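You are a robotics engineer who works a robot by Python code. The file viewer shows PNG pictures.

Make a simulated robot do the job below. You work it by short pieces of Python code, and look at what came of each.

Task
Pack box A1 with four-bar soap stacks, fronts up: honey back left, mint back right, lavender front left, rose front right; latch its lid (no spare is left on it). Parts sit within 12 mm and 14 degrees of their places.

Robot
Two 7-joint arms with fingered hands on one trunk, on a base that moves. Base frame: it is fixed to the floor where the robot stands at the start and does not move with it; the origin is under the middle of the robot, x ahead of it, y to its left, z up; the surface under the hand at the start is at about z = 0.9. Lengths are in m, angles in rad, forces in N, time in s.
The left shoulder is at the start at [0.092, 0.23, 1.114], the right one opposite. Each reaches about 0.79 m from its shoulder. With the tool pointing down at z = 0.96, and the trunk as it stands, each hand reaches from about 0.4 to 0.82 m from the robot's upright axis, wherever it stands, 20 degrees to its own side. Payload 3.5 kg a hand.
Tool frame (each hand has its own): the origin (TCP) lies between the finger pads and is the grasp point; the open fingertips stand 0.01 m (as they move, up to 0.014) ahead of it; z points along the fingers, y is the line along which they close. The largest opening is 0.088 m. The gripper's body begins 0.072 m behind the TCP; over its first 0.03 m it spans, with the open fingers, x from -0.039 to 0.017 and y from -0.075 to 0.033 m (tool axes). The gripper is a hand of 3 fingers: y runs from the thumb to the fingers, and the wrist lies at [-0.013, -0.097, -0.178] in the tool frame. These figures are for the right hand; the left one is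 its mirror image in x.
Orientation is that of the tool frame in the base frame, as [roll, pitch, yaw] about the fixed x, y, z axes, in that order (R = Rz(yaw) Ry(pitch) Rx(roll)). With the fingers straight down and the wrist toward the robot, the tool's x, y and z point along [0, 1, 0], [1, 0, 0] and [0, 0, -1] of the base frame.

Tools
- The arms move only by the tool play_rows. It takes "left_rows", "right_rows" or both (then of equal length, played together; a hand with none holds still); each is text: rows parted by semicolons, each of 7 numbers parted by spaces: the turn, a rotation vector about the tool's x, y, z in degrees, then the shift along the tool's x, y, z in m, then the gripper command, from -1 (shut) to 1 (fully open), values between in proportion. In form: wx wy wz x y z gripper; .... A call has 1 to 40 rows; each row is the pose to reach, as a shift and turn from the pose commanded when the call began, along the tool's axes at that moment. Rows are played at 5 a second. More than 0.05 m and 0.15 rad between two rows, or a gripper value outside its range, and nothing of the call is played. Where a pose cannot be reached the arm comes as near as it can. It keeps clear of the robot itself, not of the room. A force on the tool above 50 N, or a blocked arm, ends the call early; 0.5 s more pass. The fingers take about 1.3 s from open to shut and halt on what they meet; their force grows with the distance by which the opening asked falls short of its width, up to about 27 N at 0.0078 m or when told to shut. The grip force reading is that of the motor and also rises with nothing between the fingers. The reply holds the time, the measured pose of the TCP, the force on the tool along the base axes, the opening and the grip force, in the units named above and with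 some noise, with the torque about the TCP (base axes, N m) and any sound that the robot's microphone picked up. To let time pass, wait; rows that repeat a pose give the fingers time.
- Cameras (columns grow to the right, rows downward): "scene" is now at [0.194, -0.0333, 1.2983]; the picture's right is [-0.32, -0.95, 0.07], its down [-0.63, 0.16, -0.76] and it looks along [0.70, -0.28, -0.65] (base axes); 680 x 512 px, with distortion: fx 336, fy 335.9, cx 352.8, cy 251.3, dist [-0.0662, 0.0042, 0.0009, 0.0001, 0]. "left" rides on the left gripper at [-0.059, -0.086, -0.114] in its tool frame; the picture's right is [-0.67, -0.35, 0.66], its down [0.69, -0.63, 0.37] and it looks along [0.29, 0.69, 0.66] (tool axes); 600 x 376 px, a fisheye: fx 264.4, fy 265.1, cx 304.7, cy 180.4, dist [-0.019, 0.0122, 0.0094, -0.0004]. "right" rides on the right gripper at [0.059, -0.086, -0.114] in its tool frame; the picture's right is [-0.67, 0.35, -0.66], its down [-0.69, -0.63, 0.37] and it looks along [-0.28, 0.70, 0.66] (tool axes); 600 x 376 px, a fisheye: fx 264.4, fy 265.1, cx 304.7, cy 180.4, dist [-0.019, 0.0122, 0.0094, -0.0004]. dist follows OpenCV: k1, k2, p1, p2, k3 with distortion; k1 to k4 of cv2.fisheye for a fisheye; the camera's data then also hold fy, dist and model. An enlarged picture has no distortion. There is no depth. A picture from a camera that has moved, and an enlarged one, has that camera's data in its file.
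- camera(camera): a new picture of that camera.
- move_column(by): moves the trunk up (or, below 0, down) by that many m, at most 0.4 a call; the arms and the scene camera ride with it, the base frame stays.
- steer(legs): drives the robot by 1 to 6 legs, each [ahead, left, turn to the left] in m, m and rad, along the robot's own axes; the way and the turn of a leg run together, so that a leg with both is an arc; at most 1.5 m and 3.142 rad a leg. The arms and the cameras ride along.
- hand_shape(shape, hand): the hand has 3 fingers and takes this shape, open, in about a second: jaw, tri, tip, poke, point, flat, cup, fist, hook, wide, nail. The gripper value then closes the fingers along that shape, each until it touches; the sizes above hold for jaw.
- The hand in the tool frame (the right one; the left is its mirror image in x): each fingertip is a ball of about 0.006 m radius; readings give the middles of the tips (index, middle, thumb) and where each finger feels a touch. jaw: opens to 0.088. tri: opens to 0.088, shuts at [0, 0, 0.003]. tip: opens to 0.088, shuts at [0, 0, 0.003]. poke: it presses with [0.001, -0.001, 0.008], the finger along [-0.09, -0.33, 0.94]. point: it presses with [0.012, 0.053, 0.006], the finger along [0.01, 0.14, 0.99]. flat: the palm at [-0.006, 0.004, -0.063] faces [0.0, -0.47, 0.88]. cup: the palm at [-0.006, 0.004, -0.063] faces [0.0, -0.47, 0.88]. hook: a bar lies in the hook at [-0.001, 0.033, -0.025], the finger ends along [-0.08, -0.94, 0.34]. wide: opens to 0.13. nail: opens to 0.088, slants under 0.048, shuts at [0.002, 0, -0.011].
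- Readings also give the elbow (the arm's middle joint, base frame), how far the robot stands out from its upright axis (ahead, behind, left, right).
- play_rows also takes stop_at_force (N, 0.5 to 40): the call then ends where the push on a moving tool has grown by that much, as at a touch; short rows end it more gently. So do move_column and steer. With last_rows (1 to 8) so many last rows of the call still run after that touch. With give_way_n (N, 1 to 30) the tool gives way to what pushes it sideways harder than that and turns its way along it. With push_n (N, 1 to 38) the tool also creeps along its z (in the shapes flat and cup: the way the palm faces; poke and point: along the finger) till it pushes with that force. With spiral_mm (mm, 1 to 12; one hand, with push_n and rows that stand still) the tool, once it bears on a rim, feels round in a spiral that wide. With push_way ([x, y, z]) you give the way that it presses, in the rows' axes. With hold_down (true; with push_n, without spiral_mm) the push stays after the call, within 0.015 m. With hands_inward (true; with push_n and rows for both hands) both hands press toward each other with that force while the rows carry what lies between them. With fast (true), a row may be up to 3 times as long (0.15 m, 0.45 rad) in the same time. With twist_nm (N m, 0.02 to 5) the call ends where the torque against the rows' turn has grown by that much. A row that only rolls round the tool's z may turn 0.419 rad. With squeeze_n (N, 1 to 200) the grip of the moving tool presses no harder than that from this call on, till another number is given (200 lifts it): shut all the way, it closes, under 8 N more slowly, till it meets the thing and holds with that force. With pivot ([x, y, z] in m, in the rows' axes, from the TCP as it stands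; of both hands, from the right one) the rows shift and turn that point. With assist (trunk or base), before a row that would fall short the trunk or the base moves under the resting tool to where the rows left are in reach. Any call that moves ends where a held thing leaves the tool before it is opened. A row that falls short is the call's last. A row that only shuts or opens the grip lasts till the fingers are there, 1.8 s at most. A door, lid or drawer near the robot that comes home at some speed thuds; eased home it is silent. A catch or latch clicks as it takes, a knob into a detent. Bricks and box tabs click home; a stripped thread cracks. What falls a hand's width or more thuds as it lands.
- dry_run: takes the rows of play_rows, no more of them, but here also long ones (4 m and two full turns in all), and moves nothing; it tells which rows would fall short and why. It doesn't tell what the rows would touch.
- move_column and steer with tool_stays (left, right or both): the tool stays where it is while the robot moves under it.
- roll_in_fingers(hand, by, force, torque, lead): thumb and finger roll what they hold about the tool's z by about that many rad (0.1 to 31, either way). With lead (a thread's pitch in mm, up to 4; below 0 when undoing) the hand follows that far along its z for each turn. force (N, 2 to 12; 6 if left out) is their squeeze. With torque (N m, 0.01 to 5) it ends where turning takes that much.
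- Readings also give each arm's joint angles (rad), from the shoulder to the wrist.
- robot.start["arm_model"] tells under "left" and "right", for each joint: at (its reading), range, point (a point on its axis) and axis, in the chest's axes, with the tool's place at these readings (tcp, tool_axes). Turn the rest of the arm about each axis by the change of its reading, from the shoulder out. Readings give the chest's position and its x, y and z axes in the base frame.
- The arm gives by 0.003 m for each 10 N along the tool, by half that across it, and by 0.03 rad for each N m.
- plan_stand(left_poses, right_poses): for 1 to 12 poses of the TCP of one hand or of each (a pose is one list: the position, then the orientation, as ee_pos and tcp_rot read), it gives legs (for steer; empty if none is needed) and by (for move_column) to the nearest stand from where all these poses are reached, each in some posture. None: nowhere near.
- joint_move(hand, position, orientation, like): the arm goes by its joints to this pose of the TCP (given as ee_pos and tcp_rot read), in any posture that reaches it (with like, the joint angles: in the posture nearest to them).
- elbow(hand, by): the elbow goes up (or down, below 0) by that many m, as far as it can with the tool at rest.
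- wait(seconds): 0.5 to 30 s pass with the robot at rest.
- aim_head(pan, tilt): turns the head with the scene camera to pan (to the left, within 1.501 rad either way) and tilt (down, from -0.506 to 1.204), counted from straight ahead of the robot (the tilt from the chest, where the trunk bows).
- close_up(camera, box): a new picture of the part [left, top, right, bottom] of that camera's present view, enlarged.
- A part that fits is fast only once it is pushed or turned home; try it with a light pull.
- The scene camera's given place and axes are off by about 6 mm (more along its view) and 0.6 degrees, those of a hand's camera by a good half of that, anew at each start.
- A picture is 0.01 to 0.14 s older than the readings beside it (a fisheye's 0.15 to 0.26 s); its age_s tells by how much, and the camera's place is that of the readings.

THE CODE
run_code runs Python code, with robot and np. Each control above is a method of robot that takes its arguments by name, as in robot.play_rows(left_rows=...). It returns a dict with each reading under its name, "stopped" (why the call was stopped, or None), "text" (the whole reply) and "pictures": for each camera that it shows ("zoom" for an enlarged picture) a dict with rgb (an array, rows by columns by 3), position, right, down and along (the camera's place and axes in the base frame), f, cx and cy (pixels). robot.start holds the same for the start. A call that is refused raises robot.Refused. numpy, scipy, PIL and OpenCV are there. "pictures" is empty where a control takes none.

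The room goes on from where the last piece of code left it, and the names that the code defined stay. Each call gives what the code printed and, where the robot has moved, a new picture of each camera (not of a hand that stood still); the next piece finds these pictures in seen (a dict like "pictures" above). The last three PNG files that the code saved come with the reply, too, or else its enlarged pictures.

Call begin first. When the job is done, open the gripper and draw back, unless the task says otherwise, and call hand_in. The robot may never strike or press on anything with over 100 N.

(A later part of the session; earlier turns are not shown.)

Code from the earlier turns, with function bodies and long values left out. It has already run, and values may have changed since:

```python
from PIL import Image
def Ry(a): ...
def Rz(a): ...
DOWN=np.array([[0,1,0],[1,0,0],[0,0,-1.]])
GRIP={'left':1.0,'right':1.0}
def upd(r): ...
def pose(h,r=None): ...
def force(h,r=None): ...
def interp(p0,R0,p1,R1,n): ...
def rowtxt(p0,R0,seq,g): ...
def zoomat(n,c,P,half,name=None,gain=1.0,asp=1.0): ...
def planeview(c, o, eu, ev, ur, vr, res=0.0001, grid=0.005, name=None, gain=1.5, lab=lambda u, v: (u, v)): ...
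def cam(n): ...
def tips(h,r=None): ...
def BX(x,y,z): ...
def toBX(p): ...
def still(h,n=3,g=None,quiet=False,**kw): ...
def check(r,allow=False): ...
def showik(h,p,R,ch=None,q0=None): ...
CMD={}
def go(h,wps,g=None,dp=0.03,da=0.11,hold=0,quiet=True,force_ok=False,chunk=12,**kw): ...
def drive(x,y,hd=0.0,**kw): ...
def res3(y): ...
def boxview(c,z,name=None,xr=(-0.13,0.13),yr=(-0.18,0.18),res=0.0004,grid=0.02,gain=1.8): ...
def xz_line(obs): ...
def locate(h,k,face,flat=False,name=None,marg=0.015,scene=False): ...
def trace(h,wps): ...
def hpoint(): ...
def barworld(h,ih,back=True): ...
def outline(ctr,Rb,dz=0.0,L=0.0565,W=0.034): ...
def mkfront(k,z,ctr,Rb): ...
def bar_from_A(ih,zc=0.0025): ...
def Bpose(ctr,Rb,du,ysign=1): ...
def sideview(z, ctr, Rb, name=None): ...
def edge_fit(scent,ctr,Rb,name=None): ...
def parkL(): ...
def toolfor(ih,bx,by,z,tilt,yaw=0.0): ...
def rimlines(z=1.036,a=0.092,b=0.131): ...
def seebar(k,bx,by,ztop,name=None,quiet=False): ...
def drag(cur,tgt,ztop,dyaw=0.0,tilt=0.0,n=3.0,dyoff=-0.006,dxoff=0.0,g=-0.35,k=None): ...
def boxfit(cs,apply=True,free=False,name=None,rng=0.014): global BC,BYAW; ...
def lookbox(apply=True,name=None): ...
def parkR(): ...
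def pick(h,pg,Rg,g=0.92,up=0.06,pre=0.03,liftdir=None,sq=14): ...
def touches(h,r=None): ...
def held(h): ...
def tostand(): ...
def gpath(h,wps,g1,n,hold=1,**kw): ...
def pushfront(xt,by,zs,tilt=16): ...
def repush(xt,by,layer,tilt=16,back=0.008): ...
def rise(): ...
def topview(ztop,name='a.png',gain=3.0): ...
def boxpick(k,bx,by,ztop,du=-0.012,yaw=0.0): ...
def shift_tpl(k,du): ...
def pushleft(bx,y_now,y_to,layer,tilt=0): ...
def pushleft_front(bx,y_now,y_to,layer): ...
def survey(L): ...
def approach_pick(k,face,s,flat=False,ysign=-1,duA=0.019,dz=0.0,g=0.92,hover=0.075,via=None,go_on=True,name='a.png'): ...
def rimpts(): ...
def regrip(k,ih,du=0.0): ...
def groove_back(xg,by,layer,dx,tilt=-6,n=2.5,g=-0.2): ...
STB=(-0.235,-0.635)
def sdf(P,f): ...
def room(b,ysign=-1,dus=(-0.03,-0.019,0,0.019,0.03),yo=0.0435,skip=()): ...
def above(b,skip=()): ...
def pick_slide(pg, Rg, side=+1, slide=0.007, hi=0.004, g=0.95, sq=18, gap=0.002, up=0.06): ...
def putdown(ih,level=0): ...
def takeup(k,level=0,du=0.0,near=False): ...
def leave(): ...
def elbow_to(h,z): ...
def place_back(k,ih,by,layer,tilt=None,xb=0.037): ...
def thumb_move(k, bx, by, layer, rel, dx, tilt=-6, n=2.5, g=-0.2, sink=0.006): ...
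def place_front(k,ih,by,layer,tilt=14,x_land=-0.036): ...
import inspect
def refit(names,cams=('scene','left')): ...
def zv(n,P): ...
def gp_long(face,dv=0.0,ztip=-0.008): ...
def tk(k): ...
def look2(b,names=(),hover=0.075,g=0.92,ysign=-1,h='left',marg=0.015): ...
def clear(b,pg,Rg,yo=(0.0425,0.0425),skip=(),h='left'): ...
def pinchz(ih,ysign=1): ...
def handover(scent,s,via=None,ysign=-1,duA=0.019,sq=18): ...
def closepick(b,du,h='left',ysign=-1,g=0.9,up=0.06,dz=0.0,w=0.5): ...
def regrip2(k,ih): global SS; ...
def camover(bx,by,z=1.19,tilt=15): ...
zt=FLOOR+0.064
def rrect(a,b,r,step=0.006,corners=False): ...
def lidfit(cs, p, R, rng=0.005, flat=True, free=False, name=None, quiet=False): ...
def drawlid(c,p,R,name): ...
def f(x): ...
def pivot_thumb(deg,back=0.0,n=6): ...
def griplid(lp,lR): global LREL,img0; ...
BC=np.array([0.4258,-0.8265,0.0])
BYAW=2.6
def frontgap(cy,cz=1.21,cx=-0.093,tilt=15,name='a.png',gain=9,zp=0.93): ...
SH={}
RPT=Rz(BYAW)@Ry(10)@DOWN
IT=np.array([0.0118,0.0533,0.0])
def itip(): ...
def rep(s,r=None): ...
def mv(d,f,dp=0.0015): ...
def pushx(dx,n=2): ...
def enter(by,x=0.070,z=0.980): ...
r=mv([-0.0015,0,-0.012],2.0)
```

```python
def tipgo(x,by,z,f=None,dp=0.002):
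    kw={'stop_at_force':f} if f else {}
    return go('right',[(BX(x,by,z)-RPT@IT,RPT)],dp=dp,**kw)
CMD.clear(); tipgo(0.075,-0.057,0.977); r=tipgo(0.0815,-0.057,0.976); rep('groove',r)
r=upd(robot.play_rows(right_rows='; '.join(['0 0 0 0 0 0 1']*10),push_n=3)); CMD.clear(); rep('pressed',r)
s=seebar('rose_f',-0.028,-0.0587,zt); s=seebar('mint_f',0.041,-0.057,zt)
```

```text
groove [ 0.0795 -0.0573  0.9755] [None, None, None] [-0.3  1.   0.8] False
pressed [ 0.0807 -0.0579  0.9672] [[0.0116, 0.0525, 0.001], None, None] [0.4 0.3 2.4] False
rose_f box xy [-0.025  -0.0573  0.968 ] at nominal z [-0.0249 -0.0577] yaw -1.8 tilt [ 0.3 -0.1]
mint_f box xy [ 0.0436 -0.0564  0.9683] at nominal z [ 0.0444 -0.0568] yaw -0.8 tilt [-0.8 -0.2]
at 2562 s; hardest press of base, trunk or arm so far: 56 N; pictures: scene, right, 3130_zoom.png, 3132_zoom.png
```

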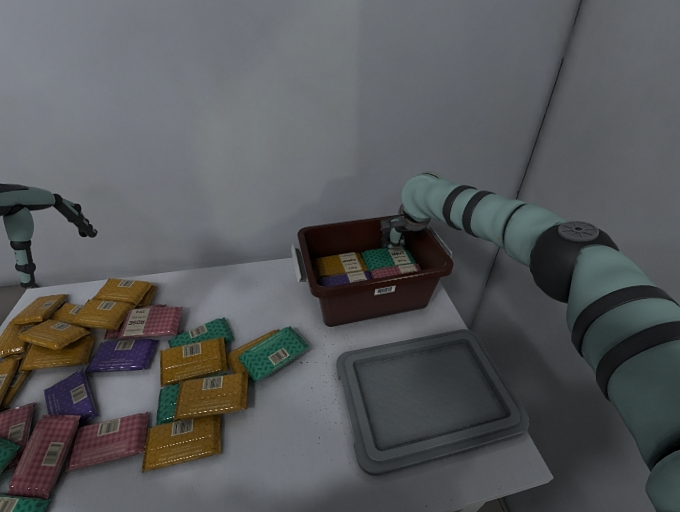

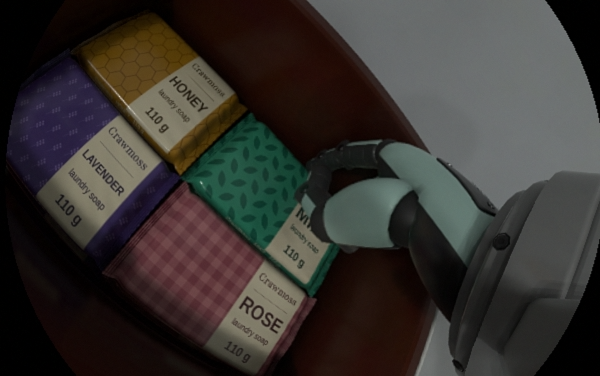

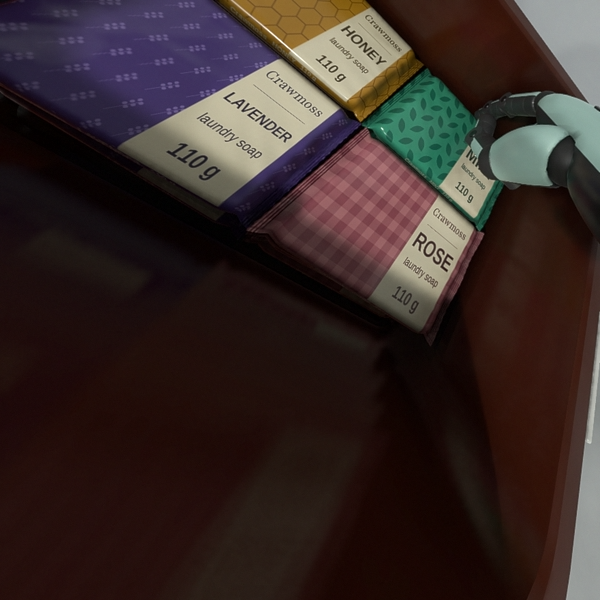

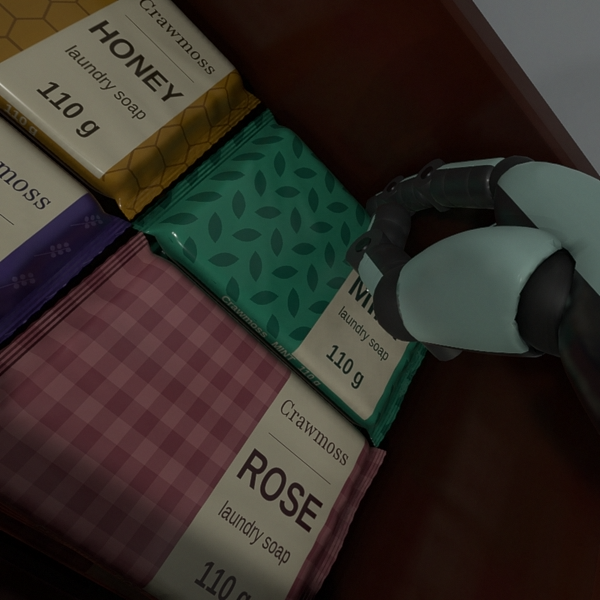

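```python
def rep(s,r=None): 
    t=toBX(tips('right'))[0]; p,R=pose('right'); tc=touches('right'); print(s,'nom',itip().round(4),'tip',t.round(4),'contact',[None if q is None else toBX(p+R@np.array(q)).round(4).tolist() for q in tc],force('right').round(1),(r['stopped'] is not None) if r else '')
r=still('right',2,quiet=True); rep('now')
for i in range(2):
    pushx(-0.004,n=2.5); rep('pushed'); s=seebar('rose_f',-0.028,-0.0587,zt)
```

```text
now nom [ 0.0809 -0.058   0.9672] tip [ 0.0809 -0.0576  0.9671] contact [[0.0798, -0.0589, 0.9653], None, None] [0.6 0.4 2.1] 
pushed nom [ 0.077  -0.0568  0.967 ] tip [ 0.0759 -0.0564  0.9661] contact [[0.073, -0.057, 0.964], None, None] [0.4 0.4 3.6] 
rose_f box xy [-0.0308 -0.0569  0.9671] at nominal z [-0.0308 -0.0569] yaw -2.3 tilt [0.3 0. ]
pushed nom [ 0.0737 -0.0584  0.9648] tip [ 0.072  -0.0584  0.9644] contact [[0.0686, -0.0579, 0.9621], None, None] [ 1.2 -0.   2.3] 
rose_f box xy [-0.0373 -0.0569  0.9681] at nominal z [-0.0373 -0.0573] yaw -3.1 tilt [ 0.3 -0. ]
at 2568 s; hardest press of base, trunk or arm so far: 56 N; pictures: scene, right, 3137_zoom.png, 3140_zoom.png
```

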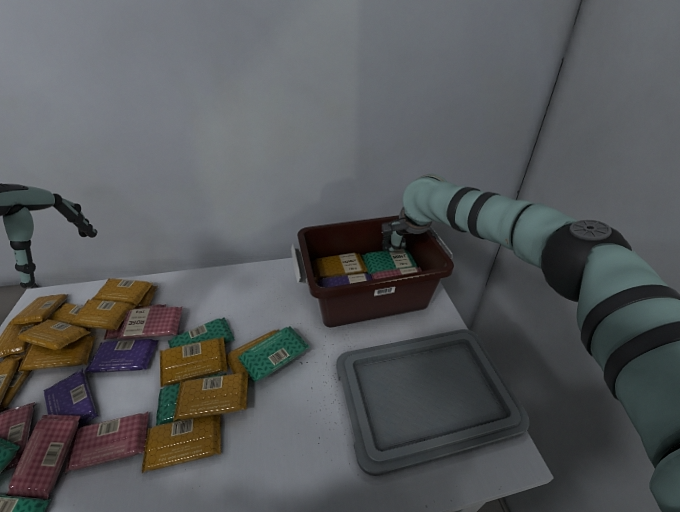

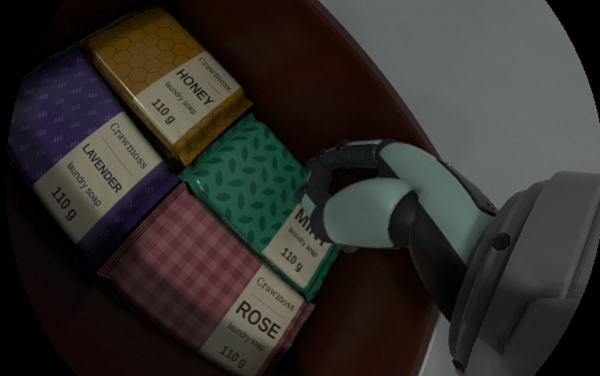

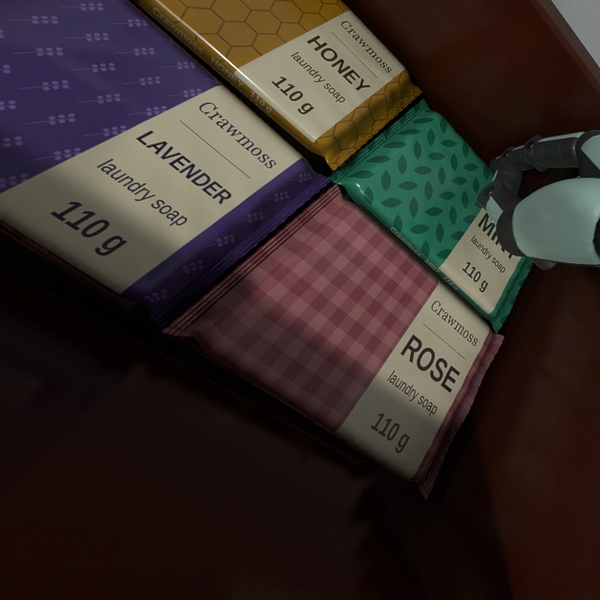

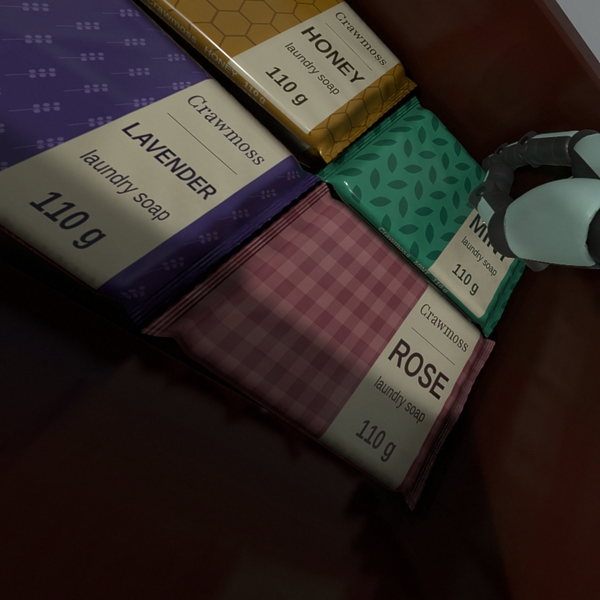

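```python
CMD.clear(); r=tipgo(0.079,-0.054,0.966,f=2.5); rep('groove',r)
r=tipgo(0.0785,-0.054,0.950,f=2.0); rep('down',r)
r=upd(robot.play_rows(right_rows='; '.join(['0 0 0 0 0 0 1']*5),push_n=2.5)); CMD.clear(); rep('pressed',r); print(toBX(tips('right')).round(4))
s=seebar('rose_f',-0.037,-0.0587,zt)
```

```text
groove nom [ 0.0774 -0.0551  0.9654] tip [ 0.0748 -0.0549  0.9649] contact [None, None, None] [-0.  -0.5  0.6] False
down nom [ 0.0756 -0.0525  0.9523] tip [ 0.0746 -0.0525  0.9515] contact [[0.0771, -0.0545, 0.9517], None, None] [-2.2 -0.2  0.5] True
pressed nom [ 0.0766 -0.052   0.951 ] tip [ 0.0752 -0.0521  0.9511] contact [[0.0794, -0.0541, 0.9515], None, None] [-1.8 -0.3  2.1] False
[[ 0.0752 -0.0521  0.9511]
 [ 0.0262 -0.0725  1.0079]
 [ 0.0537 -0.0486  0.9781]]
rose_f box xy [-0.0372 -0.0569  0.9685] at nominal z [-0.0372 -0.0576] yaw -3.3 tilt [0.2 0. ]
at 2572 s; hardest press of base, trunk or arm so far: 56 N; pictures: scene, right, 3148_zoom.png
```

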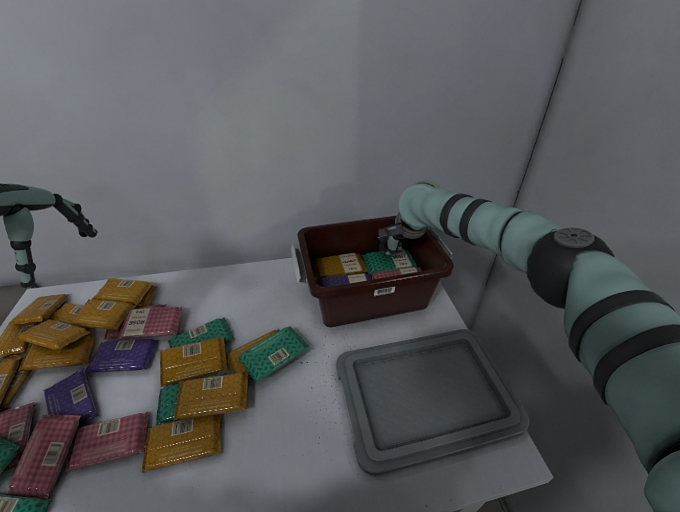

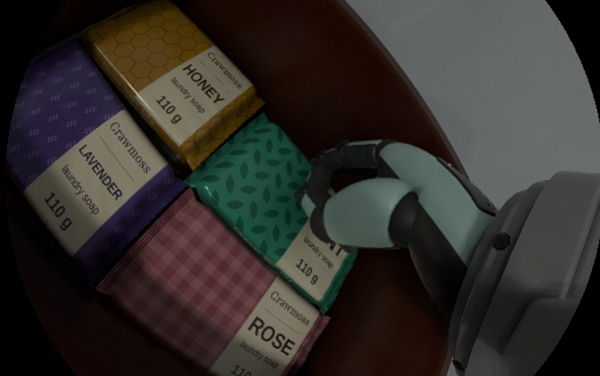

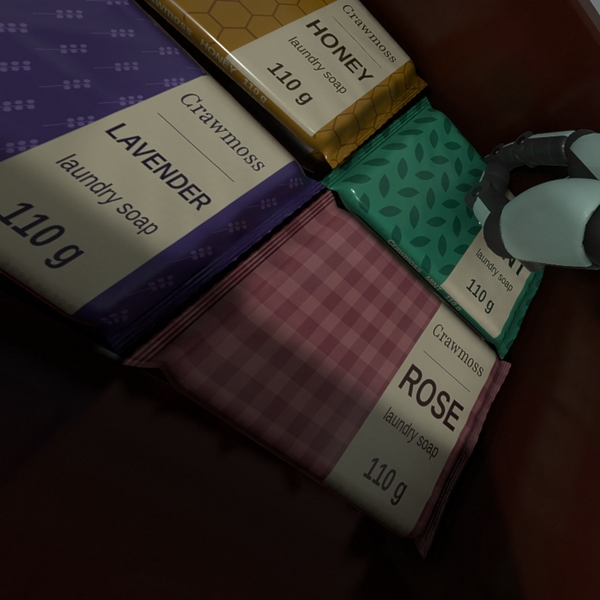

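```python
for i in range(2):
    pushx(-0.003,n=2.0); rep('pushed'); s=seebar('rose_f',-0.039,-0.0587,zt)
def leavebox():
    p,R=pose('right'); CMD.clear(); go('right',[(p+[0.0015,0,0.003],RPT),(p+[0.003,0,0.03],RPT)],dp=0.005)
    q=itip(); R2=Rz(BYAW)@Ry(2)@DOWN; go('right',[(BX(0.045,q[1],1.075)-R2@IT,R2)],dp=0.02)
leavebox(); lookbox(apply=False)
survey([('lavender',-0.027,0.057,4),('honey',0.043,0.058,4),('rose',-0.04,-0.058,4),('mint',0.03,-0.058,4)])
c=frontgap(0.0,1.215,name='a.png')
```

```text
pushed nom [ 0.073  -0.052   0.9501] tip [ 0.0738 -0.0524  0.9508] contact [[0.0732, -0.0528, 0.9488], None, None] [ 0.5 -0.1  2. ] 
rose_f box xy [-0.0375 -0.0567  0.9692] at nominal z [-0.0374 -0.0576] yaw -3.3 tilt [ 0.3 -0. ]
pushed nom [ 0.0715 -0.0518  0.95  ] tip [ 0.0716 -0.0516  0.9501] contact [[0.0686, -0.0532, 0.9474], None, None] [2.1 0.8 1.4] 
rose_f box xy [-0.0395 -0.056   0.9667] at nominal z [-0.0395 -0.0559] yaw -3.7 tilt [0.5 0.2]
box shift [-0.0008  0.0001] yaw -0.32  n 88 nx+- 30 45 ny+- 13 0 med 0.34 mm
lavender_f box xy [-0.0319  0.0614  0.9669] at nominal z [-0.0319  0.0614] yaw -5.6 tilt [0.4 0.4]
honey_f box xy [0.0426 0.059  0.9695] at nominal z [0.0436 0.0597] yaw -0.8 tilt [0.2 0.5]
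rose_f box xy [-0.0426 -0.0562  0.9668] at nominal z [-0.0426 -0.0562] yaw -4.1 tilt [ 0.6 -0.2]
mint_f box xy [ 0.0263 -0.0565  0.9667] at nominal z [ 0.0262 -0.0564] yaw -3.5 tilt [-0.5  0.6]
cam [-0.0946  0.0024  1.2175]
at 2582 s; hardest press of base, trunk or arm so far: 56 N; pictures: scene, right, a.png
```

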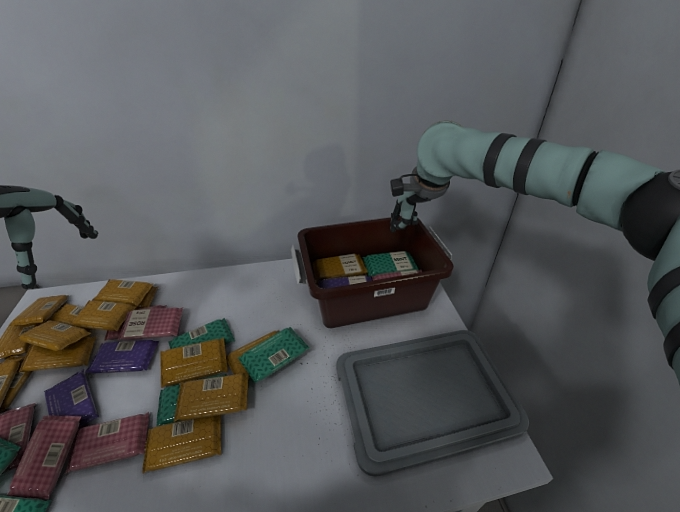

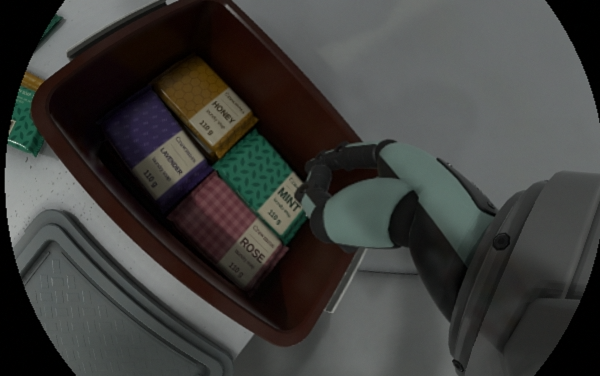

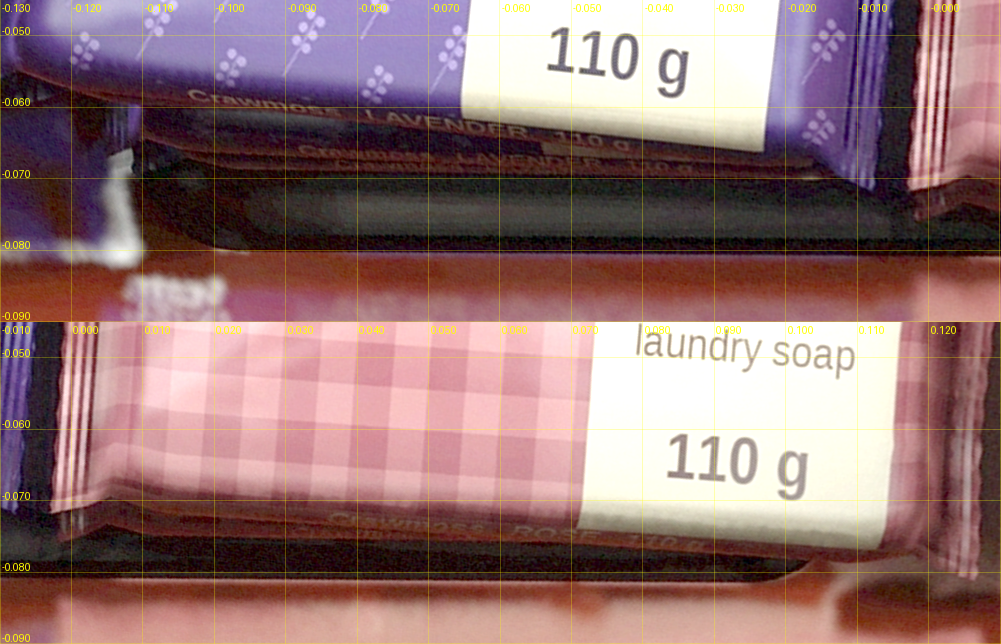

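```python
p,R=pose('right'); go('right',[(p+[0.02,0,0.02],R)])
enter(0.059,x=0.074,z=0.979)
r=tipgo(0.0815,0.059,0.976,f=2.5); rep('groove',r)
r=upd(robot.play_rows(right_rows='; '.join(['0 0 0 0 0 0 1']*10),push_n=3)); CMD.clear(); rep('pressed',r)
s=seebar('honey_f',0.042,0.059,zt)
for i in range(3):
    if s[3][0]<0.0365: break
    pushx(-0.003,n=2.5); rep('pushed'); s=seebar('honey_f',s[3][0]-0.004,0.059,zt)
s=seebar('lavender_f',-0.034,0.06,zt)
```

```text
in nom [0.0755 0.0582 0.9794] tip [0.0744 0.0582 0.9798] contact [None, None, None] [ 0.3 -1.2 -0.2] False
groove nom [0.0799 0.0592 0.9759] tip [0.0791 0.0597 0.9766] contact [[0.0849, 0.0563, 0.9768], None, None] [-0.9 -0.5 -0.1] False
pressed nom [0.0799 0.0576 0.9713] tip [0.079  0.0566 0.9709] contact [[0.0831, 0.0544, 0.9718], None, None] [-2.5 -1.   2.1] False
honey_f box xy [0.0421 0.0599 0.9686] at nominal z [0.043  0.0594] yaw -0.7 tilt [-0.3  0.1]
pushed nom [0.0766 0.0594 0.9683] tip [0.0771 0.06   0.969 ] contact [[0.0807, 0.0574, 0.9686], None, None] [-3.5 -1.   2.2] 
honey_f box xy [0.0429 0.0597 0.9682] at nominal z [0.0436 0.0592] yaw -1.0 tilt [-0.3  0.3]
pushed nom [0.0753 0.0578 0.9667] tip [0.0758 0.0584 0.9674] contact [[0.0722, 0.0576, 0.9651], None, None] [1.4 0.5 3.3] 
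honey_f box xy [0.0403 0.0607 0.9677] at nominal z [0.0407 0.0605] yaw -2.6 tilt [-0.1  0.1]
pushed nom [0.0723 0.0586 0.9674] tip [0.0724 0.0578 0.9676] contact [[0.0683, 0.0573, 0.9639], None, None] [0.5 0.9 2.2] 
honey_f box xy [0.0336 0.062  0.9694] at nominal z [0.035  0.0612] yaw -4.4 tilt [-0.4  0.2]
lavender_f box xy [-0.0357  0.0619  0.9682] at nominal z [-0.0356  0.0615] yaw -3.1 tilt [-0.4  0.1]
at 2598 s; hardest press of base, trunk or arm so far: 56 N; pictures: scene, right, 3197_zoom.png, 3200_zoom.png, 3202_zoom.png
```

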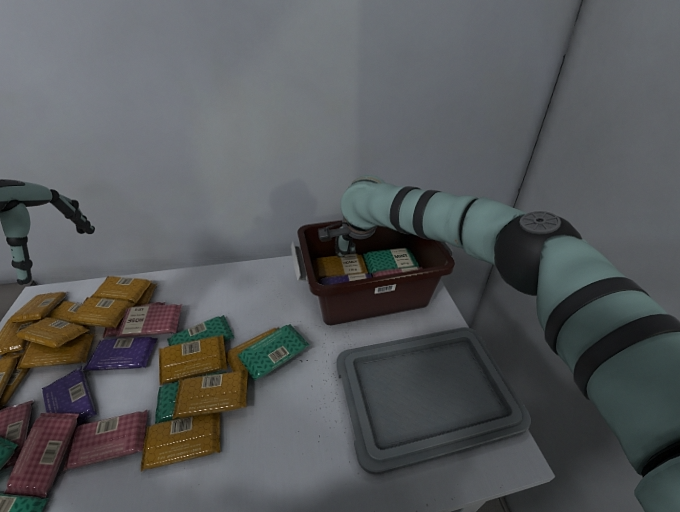

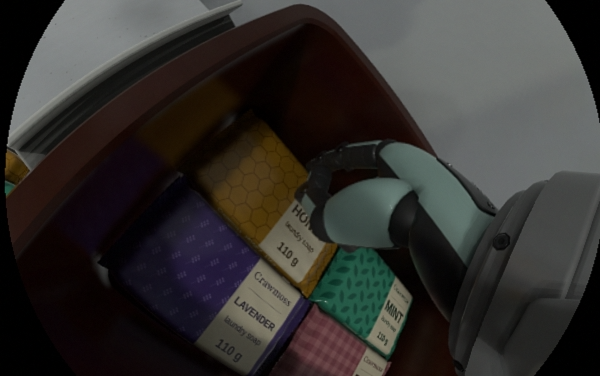

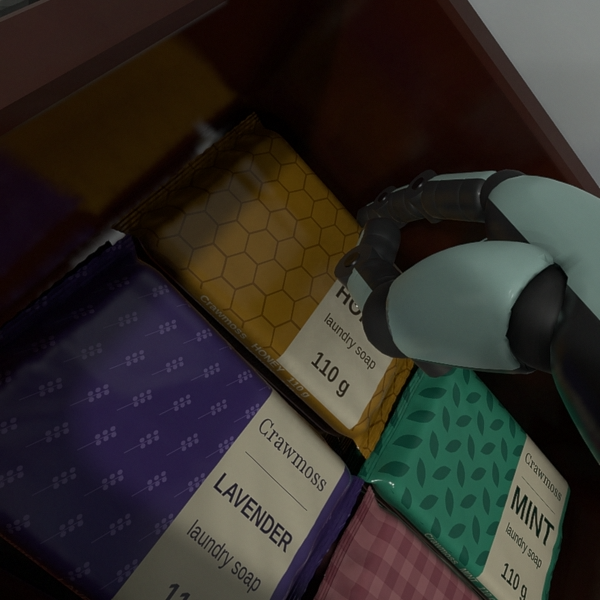

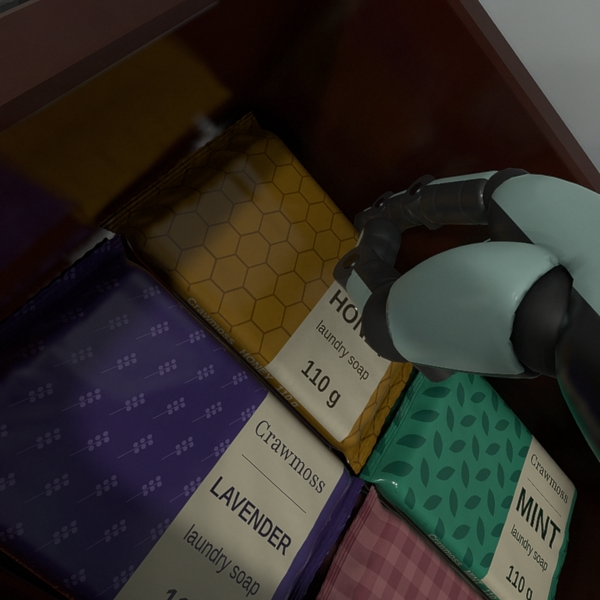

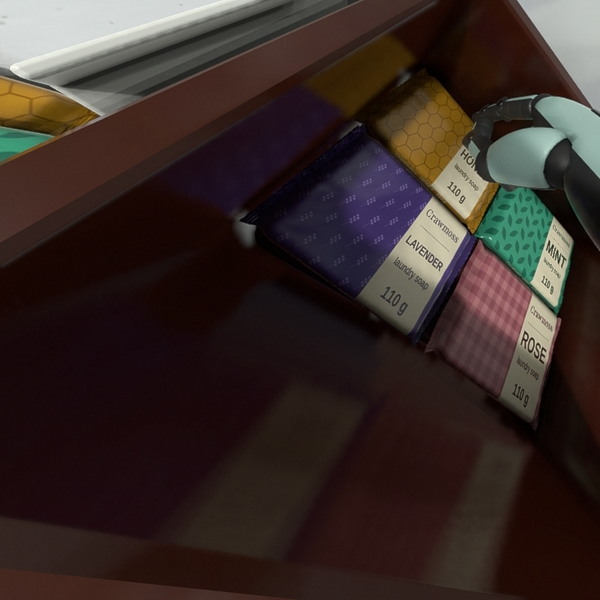

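```python
CMD.clear(); r=tipgo(0.0775,0.060,0.968,f=2.5); rep('groove',r)
r=tipgo(0.0770,0.060,0.950,f=2.5); rep('down',r)
r=upd(robot.play_rows(right_rows='; '.join(['0 0 0 0 0 0 1']*8),push_n=3.5)); CMD.clear(); rep('pressed',r)
s=seebar('lavender_f',-0.036,0.061,zt); x0=s[3][0]
for i in range(3):
    if s[3][0]<x0-0.0045: break
    pushx(-0.0025,n=3); rep('pushed'); s=seebar('lavender_f',s[3][0]-0.003,0.061,zt)
s=seebar('honey_f',0.03,0.06,zt)
```

```text
groove nom [0.0766 0.0614 0.9651] tip [0.0754 0.0607 0.9654] contact [None, None, None] [-0.  -0.5  0.1] False
down nom [0.0762 0.0589 0.9531] tip [0.0765 0.0574 0.9528] contact [[0.0755, 0.0584, 0.9514], None, None] [-0.1 -1.2  1. ] True
pressed nom [0.077  0.0595 0.9515] tip [0.0773 0.0598 0.9514] contact [[0.0754, 0.0588, 0.95], None, None] [1.1 1.  4.5] False
lavender_f box xy [-0.0363  0.0611  0.9679] at nominal z [-0.0362  0.0608] yaw -3.0 tilt [-0.2  0. ]
pushed nom [0.0743 0.0596 0.9519] tip [0.0749 0.0601 0.9513] contact [[0.0709, 0.0605, 0.9494], None, None] [ 2.4 -0.2  3.7] 
lavender_f box xy [-0.0353  0.0627  0.9684] at nominal z [-0.0352  0.0621] yaw -2.8 tilt [-0.3  0.2]
pushed nom [0.0714 0.0584 0.9513] tip [0.0708 0.0582 0.9501] contact [[0.0666, 0.0593, 0.9483], None, None] [1.3 1.1 4. ] 
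lavender_f box xy [-0.0425  0.0601  0.9658] at nominal z [-0.0426  0.0605] yaw -2.8 tilt [-0.3  0.1]
honey_f box xy [0.0269 0.0606 0.9668] at nominal z [0.0268 0.0607] yaw -4.0 tilt [-0.1  0.3]
at 2606 s; hardest press of base, trunk or arm so far: 56 N; pictures: scene, right, 3213_zoom.png, 3216_zoom.png, 3218_zoom.png
```

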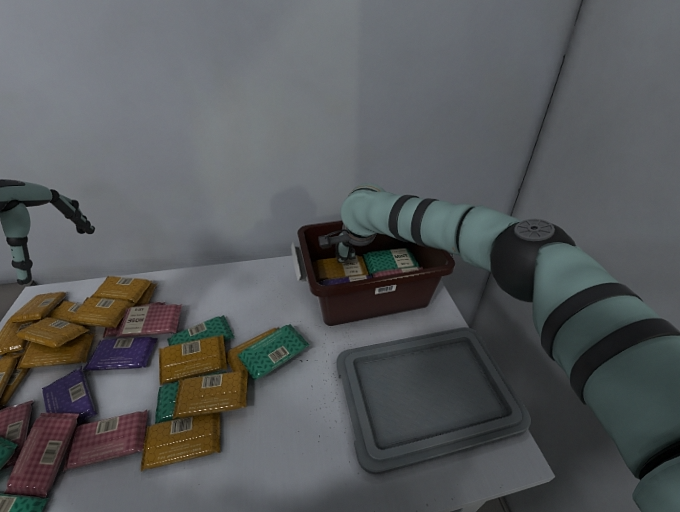

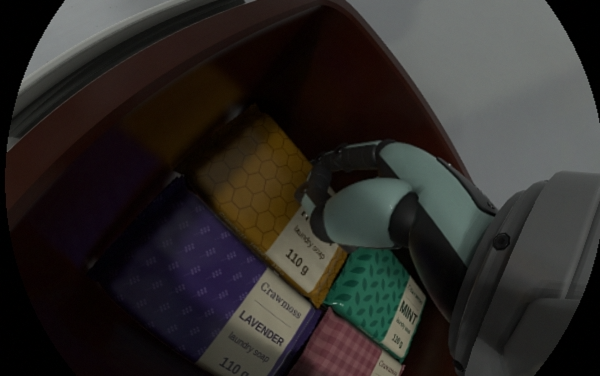

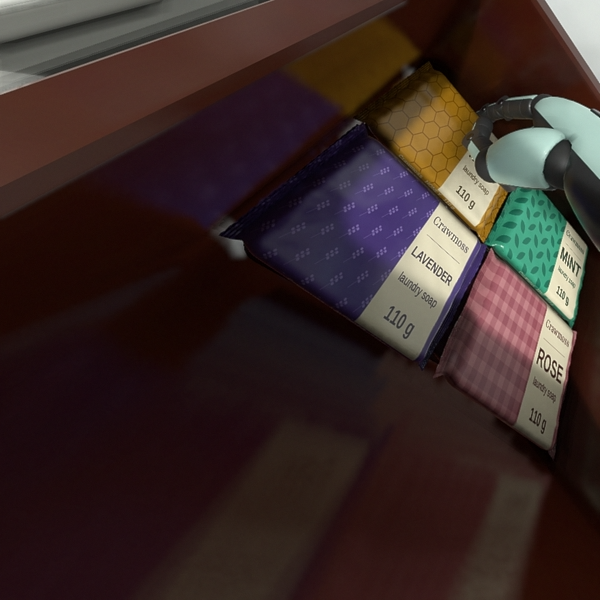

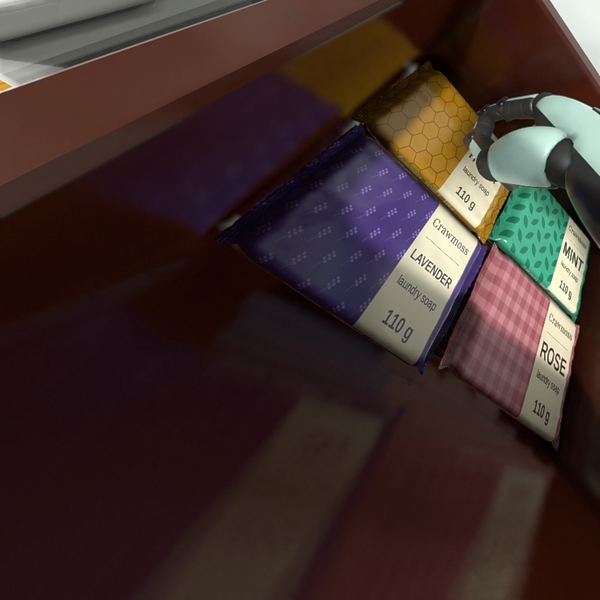

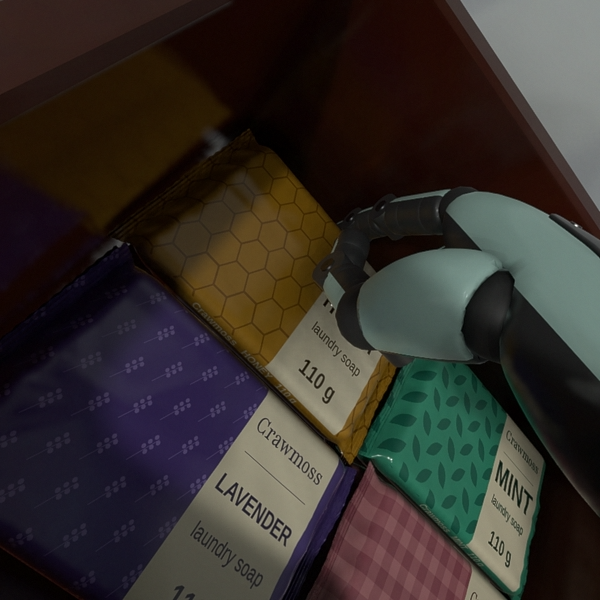

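```python
leavebox(); lookbox(apply=False)
survey([('lavender',-0.042,0.06,4),('honey',0.027,0.06,4),('rose',-0.042,-0.056,4),('mint',0.027,-0.056,4)])
def backgap(cx,cy,cz,tilt,name='a.png',gain=9,zp=0.93):
    c=camover(cx,cy,cz,tilt); print('cam',toBX(c['position']).round(4)); ims=[]
    for by in (0.06,-0.06):
        zs=[zoomat('right',c,BX(0.07,by,zp),60) for i in range(4)]; z=dict(zs[0]); z['rgb']=np.mean([q['rgb'].astype(np.float32) for q in zs],0)
        z['rgb']=np.clip(255*(np.clip(z['rgb'],0,255)/255*gain/3)**0.55,0,255).astype(np.uint8)
        I=planeview(z,BX(0,0,zp),-Rz(BYAW)[:,1],Rz(BYAW)[:,0],(-by-0.07,-by+0.07),(0.05,0.095),res=0.00014,grid=0.01,gain=1.3); ims.append(np.array(I))
    Image.fromarray(np.concatenate(ims,0)).save(name); return c
c=backgap(0.0,-0.02,1.19,-5)
```

```text
box shift [-0.0032  0.002 ] yaw 0.07  n 97 nx+- 37 46 ny+- 14 0 med 0.32 mm
lavender_f box xy [-0.0429  0.0636  0.9668] at nominal z [-0.0429  0.0636] yaw -2.8 tilt [0.4 0.3]
honey_f box xy [0.0261 0.063  0.9698] at nominal z [0.027  0.0639] yaw -4.1 tilt [0.3 0.6]
rose_f box xy [-0.0442 -0.0547  0.967 ] at nominal z [-0.0442 -0.0547] yaw -3.8 tilt [0.9 0. ]
mint_f box xy [ 0.0248 -0.0546  0.9665] at nominal z [ 0.0247 -0.0546] yaw -3.3 tilt [-0.7  0.9]
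cam [-0.0017 -0.0174  1.1924]
at 2614 s; hardest press of base, trunk or arm so far: 56 N; pictures: scene, right, a.png
```

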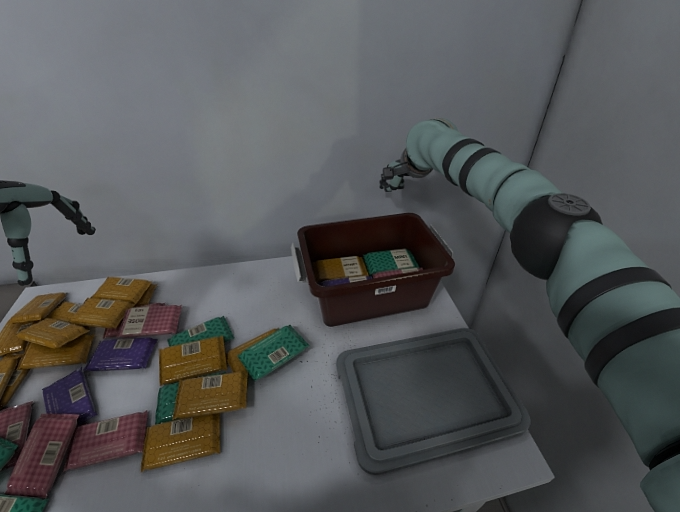

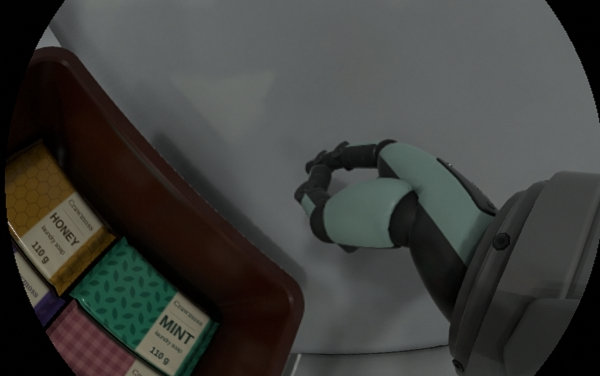

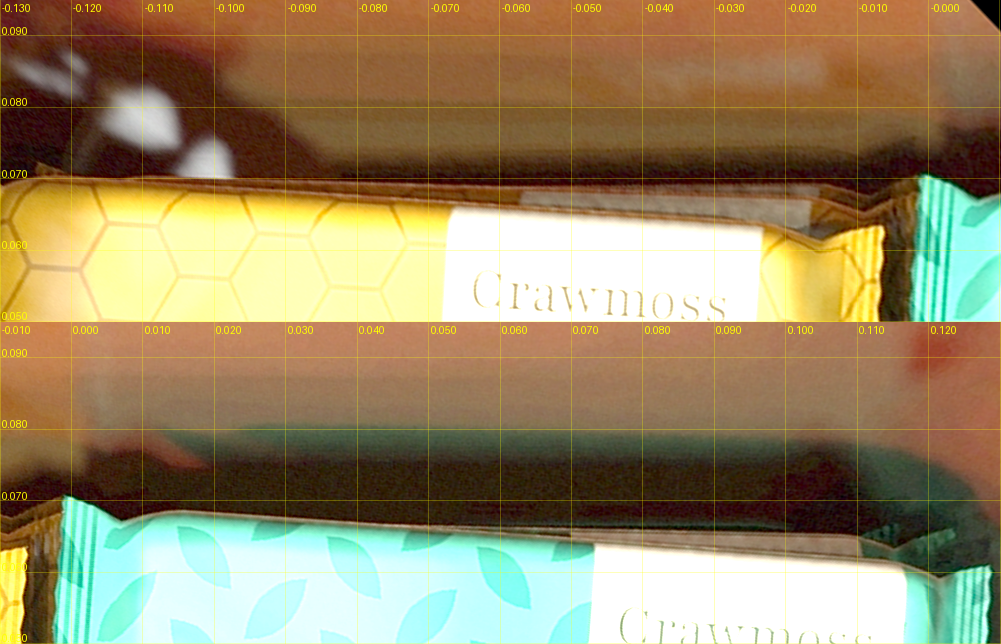

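```python
go('right',[([0.36,-0.88,1.14],DOWN)]); r=upd(robot.hand_shape(shape='jaw',hand='right')); CMD.pop('right',None); GRIP['right']=1.0; drive(*STB)
def boxavg(n=3):
    global BC,BYAW
    A=[]
    for i in range(n):
        go('right',[(BX(-0.02+0.004*i,-0.075,1.135),Rz(BYAW)@Ry(15)@DOWN)]); lookbox(); A.append(np.r_[BC,BYAW])
    A=np.mean(A,0); BC=A[:3]; BYAW=A[3]; print('avg',A.round(4))
boxavg()
def thumbback(k,bx,by,xt,dy=-0.004):
    R=Rz(BYAW)@Ry(-4)@DOWN; tip=np.array([0,-0.05,0.001]); p=BX(-0.073,by+dy,0.979)-R@tip
    go('right',[(BX(-0.01,by,1.08),R),(p+[0.004,0,0.03],R)],g=1.0,dp=0.02,hold=1)
    r=go('right',[(p,R)],dp=0.003,stop_at_force=2)
    s=seebar(k,bx,by,zt)
    r=go('right',[(p+Rz(BYAW)@np.array([-0.007,0,0]),R)],dp=0.0015,stop_at_force=1.5); print('wall',toBX(tips('right'))[2].round(4),r['stopped'] is not None)
    p0,R0=pose('right'); r=go('right',[(p0+Rz(BYAW)@np.array([0.0008,0,-0.008]),R)],dp=0.0015,stop_at_force=2.0); print('down',toBX(tips('right'))[2].round(4),touches('right'))
    s=seebar(k,bx,by,zt)
    for i in range(5):
        if s[3][0]>xt-0.0012: break
        pushx(float(np.clip((xt-s[3][0])*0.55,0.0015,0.003)),n=1.5); print('thumb',toBX(tips('right'))[2].round(4),touches('right'),force('right').round(1)); s=seebar(k,s[3][0]+0.002,by,zt)
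    pp,RR=pose('right'); go('right',[(pp+[-0.001,0,0.012],RR),(pp+[0.01,0,0.04],RR)],dp=0.008,hold=1); rise()
thumbback('rose_f',-0.042,-0.0567,-0.035)
lookbox(apply=False); survey([('lavender',-0.041,0.06,4),('honey',0.029,0.06,4),('rose',-0.035,-0.057,4),('mint',0.034,-0.057,4)]); topview(zt)
```

```text
base [-0.233  -0.6354 -0.0107] None [0.641, 0.254, 0.56, 0.506]
box shift [-0.0028 -0.0004] yaw -0.29  n 96 nx+- 37 46 ny+- 13 0 med 0.11 mm
BC [ 0.4231 -0.8271  0.    ] BYAW 2.31
box shift [0.001  0.0006] yaw 0.17  n 95 nx+- 38 44 ny+- 13 0 med 0.23 mm
BC [ 0.424  -0.8265  0.    ] BYAW 2.49
box shift [0.0002 0.0008] yaw -0.05  n 89 nx+- 29 47 ny+- 13 0 med 0.08 mm
BC [ 0.4241 -0.8257  0.    ] BYAW 2.44
avg [ 0.4237 -0.8264  0.      2.4128]
rose_f box xy [-0.0421 -0.057   0.9681] at nominal z [-0.0414 -0.0575] yaw -3.5 tilt [-0.1 -0.3]
wall [-0.0788 -0.0604  0.9767] False
down [-0.0774 -0.0609  0.9684] [None, None, [0.0018, -0.0545, 0.0008]]
rose_f box xy [-0.042  -0.0576  0.9673] at nominal z [-0.0418 -0.0578] yaw -3.7 tilt [ 0.4 -0.1]
thumb [-0.0715 -0.0598  0.9684] [None, [-0.0078, 0.0528, 0.0104], [0.0001, -0.0426, 0.0049]] [-0.8 -0.4  1.4]
rose_f box xy [-0.0343 -0.0568  0.9677] at nominal z [-0.0338 -0.0571] yaw -3.4 tilt [ 0.4 -0.3]
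box shift [0.0006 0.0004] yaw 0.11  n 103 nx+- 44 46 ny+- 13 0 med 0.22 mm
lavender_f box xy [-0.0394  0.0613  0.9673] at nominal z [-0.0394  0.0614] yaw -2.6 tilt [0.5 0.3]
honey_f box xy [0.0295 0.0611 0.9702] at nominal z [0.0306 0.062 ] yaw -3.9 tilt [0.2 0.5]
rose_f box xy [-0.0337 -0.0565  0.9674] at nominal z [-0.0336 -0.0565] yaw -3.3 tilt [ 0.7 -0.1]
mint_f box xy [ 0.0352 -0.0564  0.9668] at nominal z [ 0.0351 -0.0564] yaw -2.6 tilt [-1.   0.5]
at 2640 s; hardest press of base, trunk or arm so far: 56 N; pictures: scene, right, left, a.png
```

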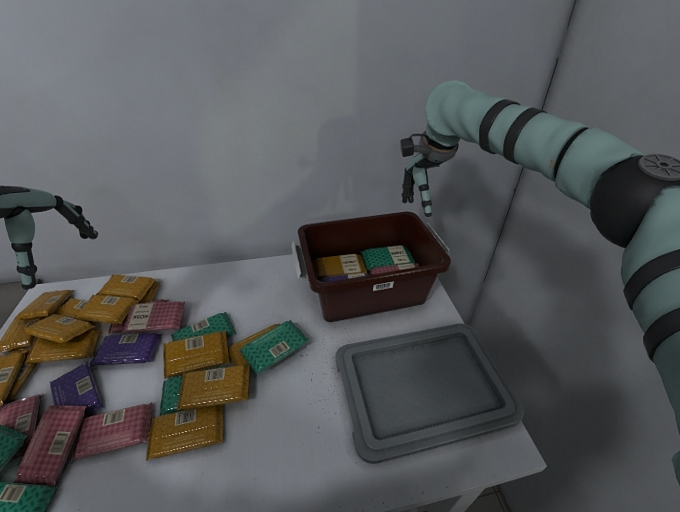

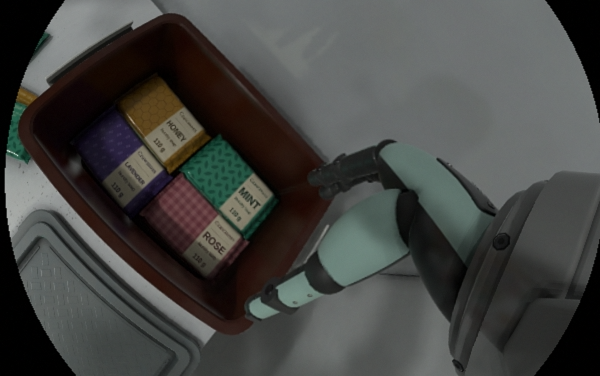

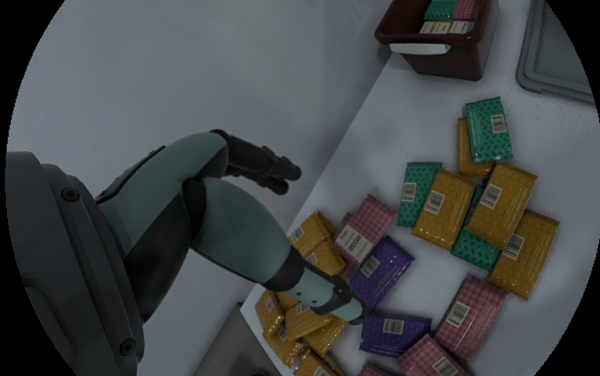

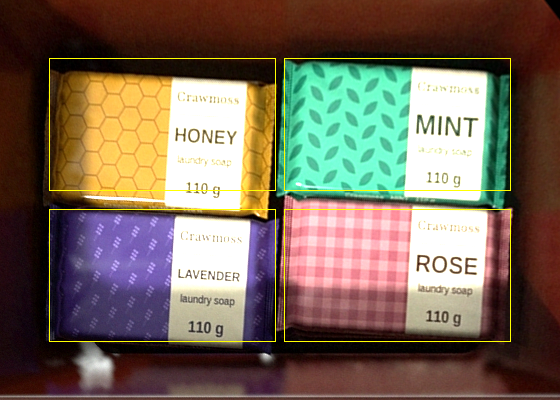

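```python
exec(inspect.getsource(thumbback).replace("pushx(float(np.clip((xt-s[3][0])*0.55,0.0015,0.003)),n=1.5)","pushx(0.002,n=0)"),globals())
thumbback('lavender_f',-0.0394,0.0614,-0.0352,dy=-0.007)
boxavg(2); survey([('lavender',-0.036,0.06,4),('honey',0.033,0.06,4),('rose',-0.035,-0.057,4),('mint',0.034,-0.057,4)]); topview(zt,name='b.png')
still('right',3,g=0.0,quiet=True); c=frontgap(0.0,1.215,name='a.png')
```

```text
lavender_f box xy [-0.0411  0.0614  0.9675] at nominal z [-0.0408  0.0612] yaw -2.6 tilt [-0.1  0.3]
wall [-0.0776  0.0555  0.9778] False
down [-0.0769  0.0541  0.9731] [None, None, [0.0029, -0.057, 0.0025]]
lavender_f box xy [-0.0418  0.0611  0.9685] at nominal z [-0.0408  0.0604] yaw -2.6 tilt [-0.1  0.2]
thumb [-0.0767  0.0549  0.9753] [None, None, [0.0023, -0.0591, 0.0001]] [ 1.9  0.3 -0.5]
lavender_f box xy [-0.0399  0.0612  0.9673] at nominal z [-0.0398  0.0611] yaw -2.5 tilt [-0.1  0.3]
thumb [-0.0782  0.0547  0.9754] [None, None, [0.0019, -0.061, -0.0003]] [1.4 0.5 0. ]
lavender_f box xy [-0.041   0.0608  0.9678] at nominal z [-0.0405  0.0605] yaw -2.5 tilt [-0.1  0.3]
thumb [-0.0739  0.0542  0.9731] [None, None, None] [-0.3  0.1 -1.3]
lavender_f box xy [-0.0409  0.0611  0.9676] at nominal z [-0.0405  0.0608] yaw -2.6 tilt [-0.1  0.5]
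thumb [-0.0695  0.0544  0.9738] [None, None, None] [ 0.5 -0.4 -0.9]
lavender_f box xy [-0.0422  0.0604  0.9694] at nominal z [-0.0408  0.0593] yaw -2.6 tilt [-0.   0.4]
thumb [-0.0696  0.054   0.9741] [None, None, None] [ 0.   0.  -0.6]
lavender_f box xy [-0.0408  0.0613  0.9679] at nominal z [-0.0403  0.0609] yaw -2.6 tilt [-0.   0.2]
box shift [-0.0004  0.0011] yaw 0.09  n 100 nx+- 42 45 ny+- 13 0 med 0.22 mm
BC [ 0.4233 -0.8254  0.    ] BYAW 2.50
box shift [0.001  0.0002] yaw 0.07  n 102 nx+- 43 46 ny+- 13 0 med 0.26 mm
BC [ 0.4243 -0.8251  0.    ] BYAW 2.58
avg [ 0.4238 -0.8253  0.      2.5386]
lavender_f box xy [-0.0394  0.0611  0.9673] at nominal z [-0.0394  0.0612] yaw -2.7 tilt [0.5 0.4]
honey_f box xy [0.0295 0.0608 0.9701] at nominal z [0.0306 0.0617] yaw -4.0 tilt [0.3 0.5]
rose_f box xy [-0.0338 -0.0567  0.9669] at nominal z [-0.0339 -0.0567] yaw -3.5 tilt [1.  0.2]
mint_f box xy [ 0.0349 -0.0567  0.9668] at nominal z [ 0.0349 -0.0567] yaw -2.7 tilt [-0.6  0.3]
cam [-0.0959  0.0031  1.2214]
at 2665 s; hardest press of base, trunk or arm so far: 56 N; pictures: scene, right, b.png, a.png
```

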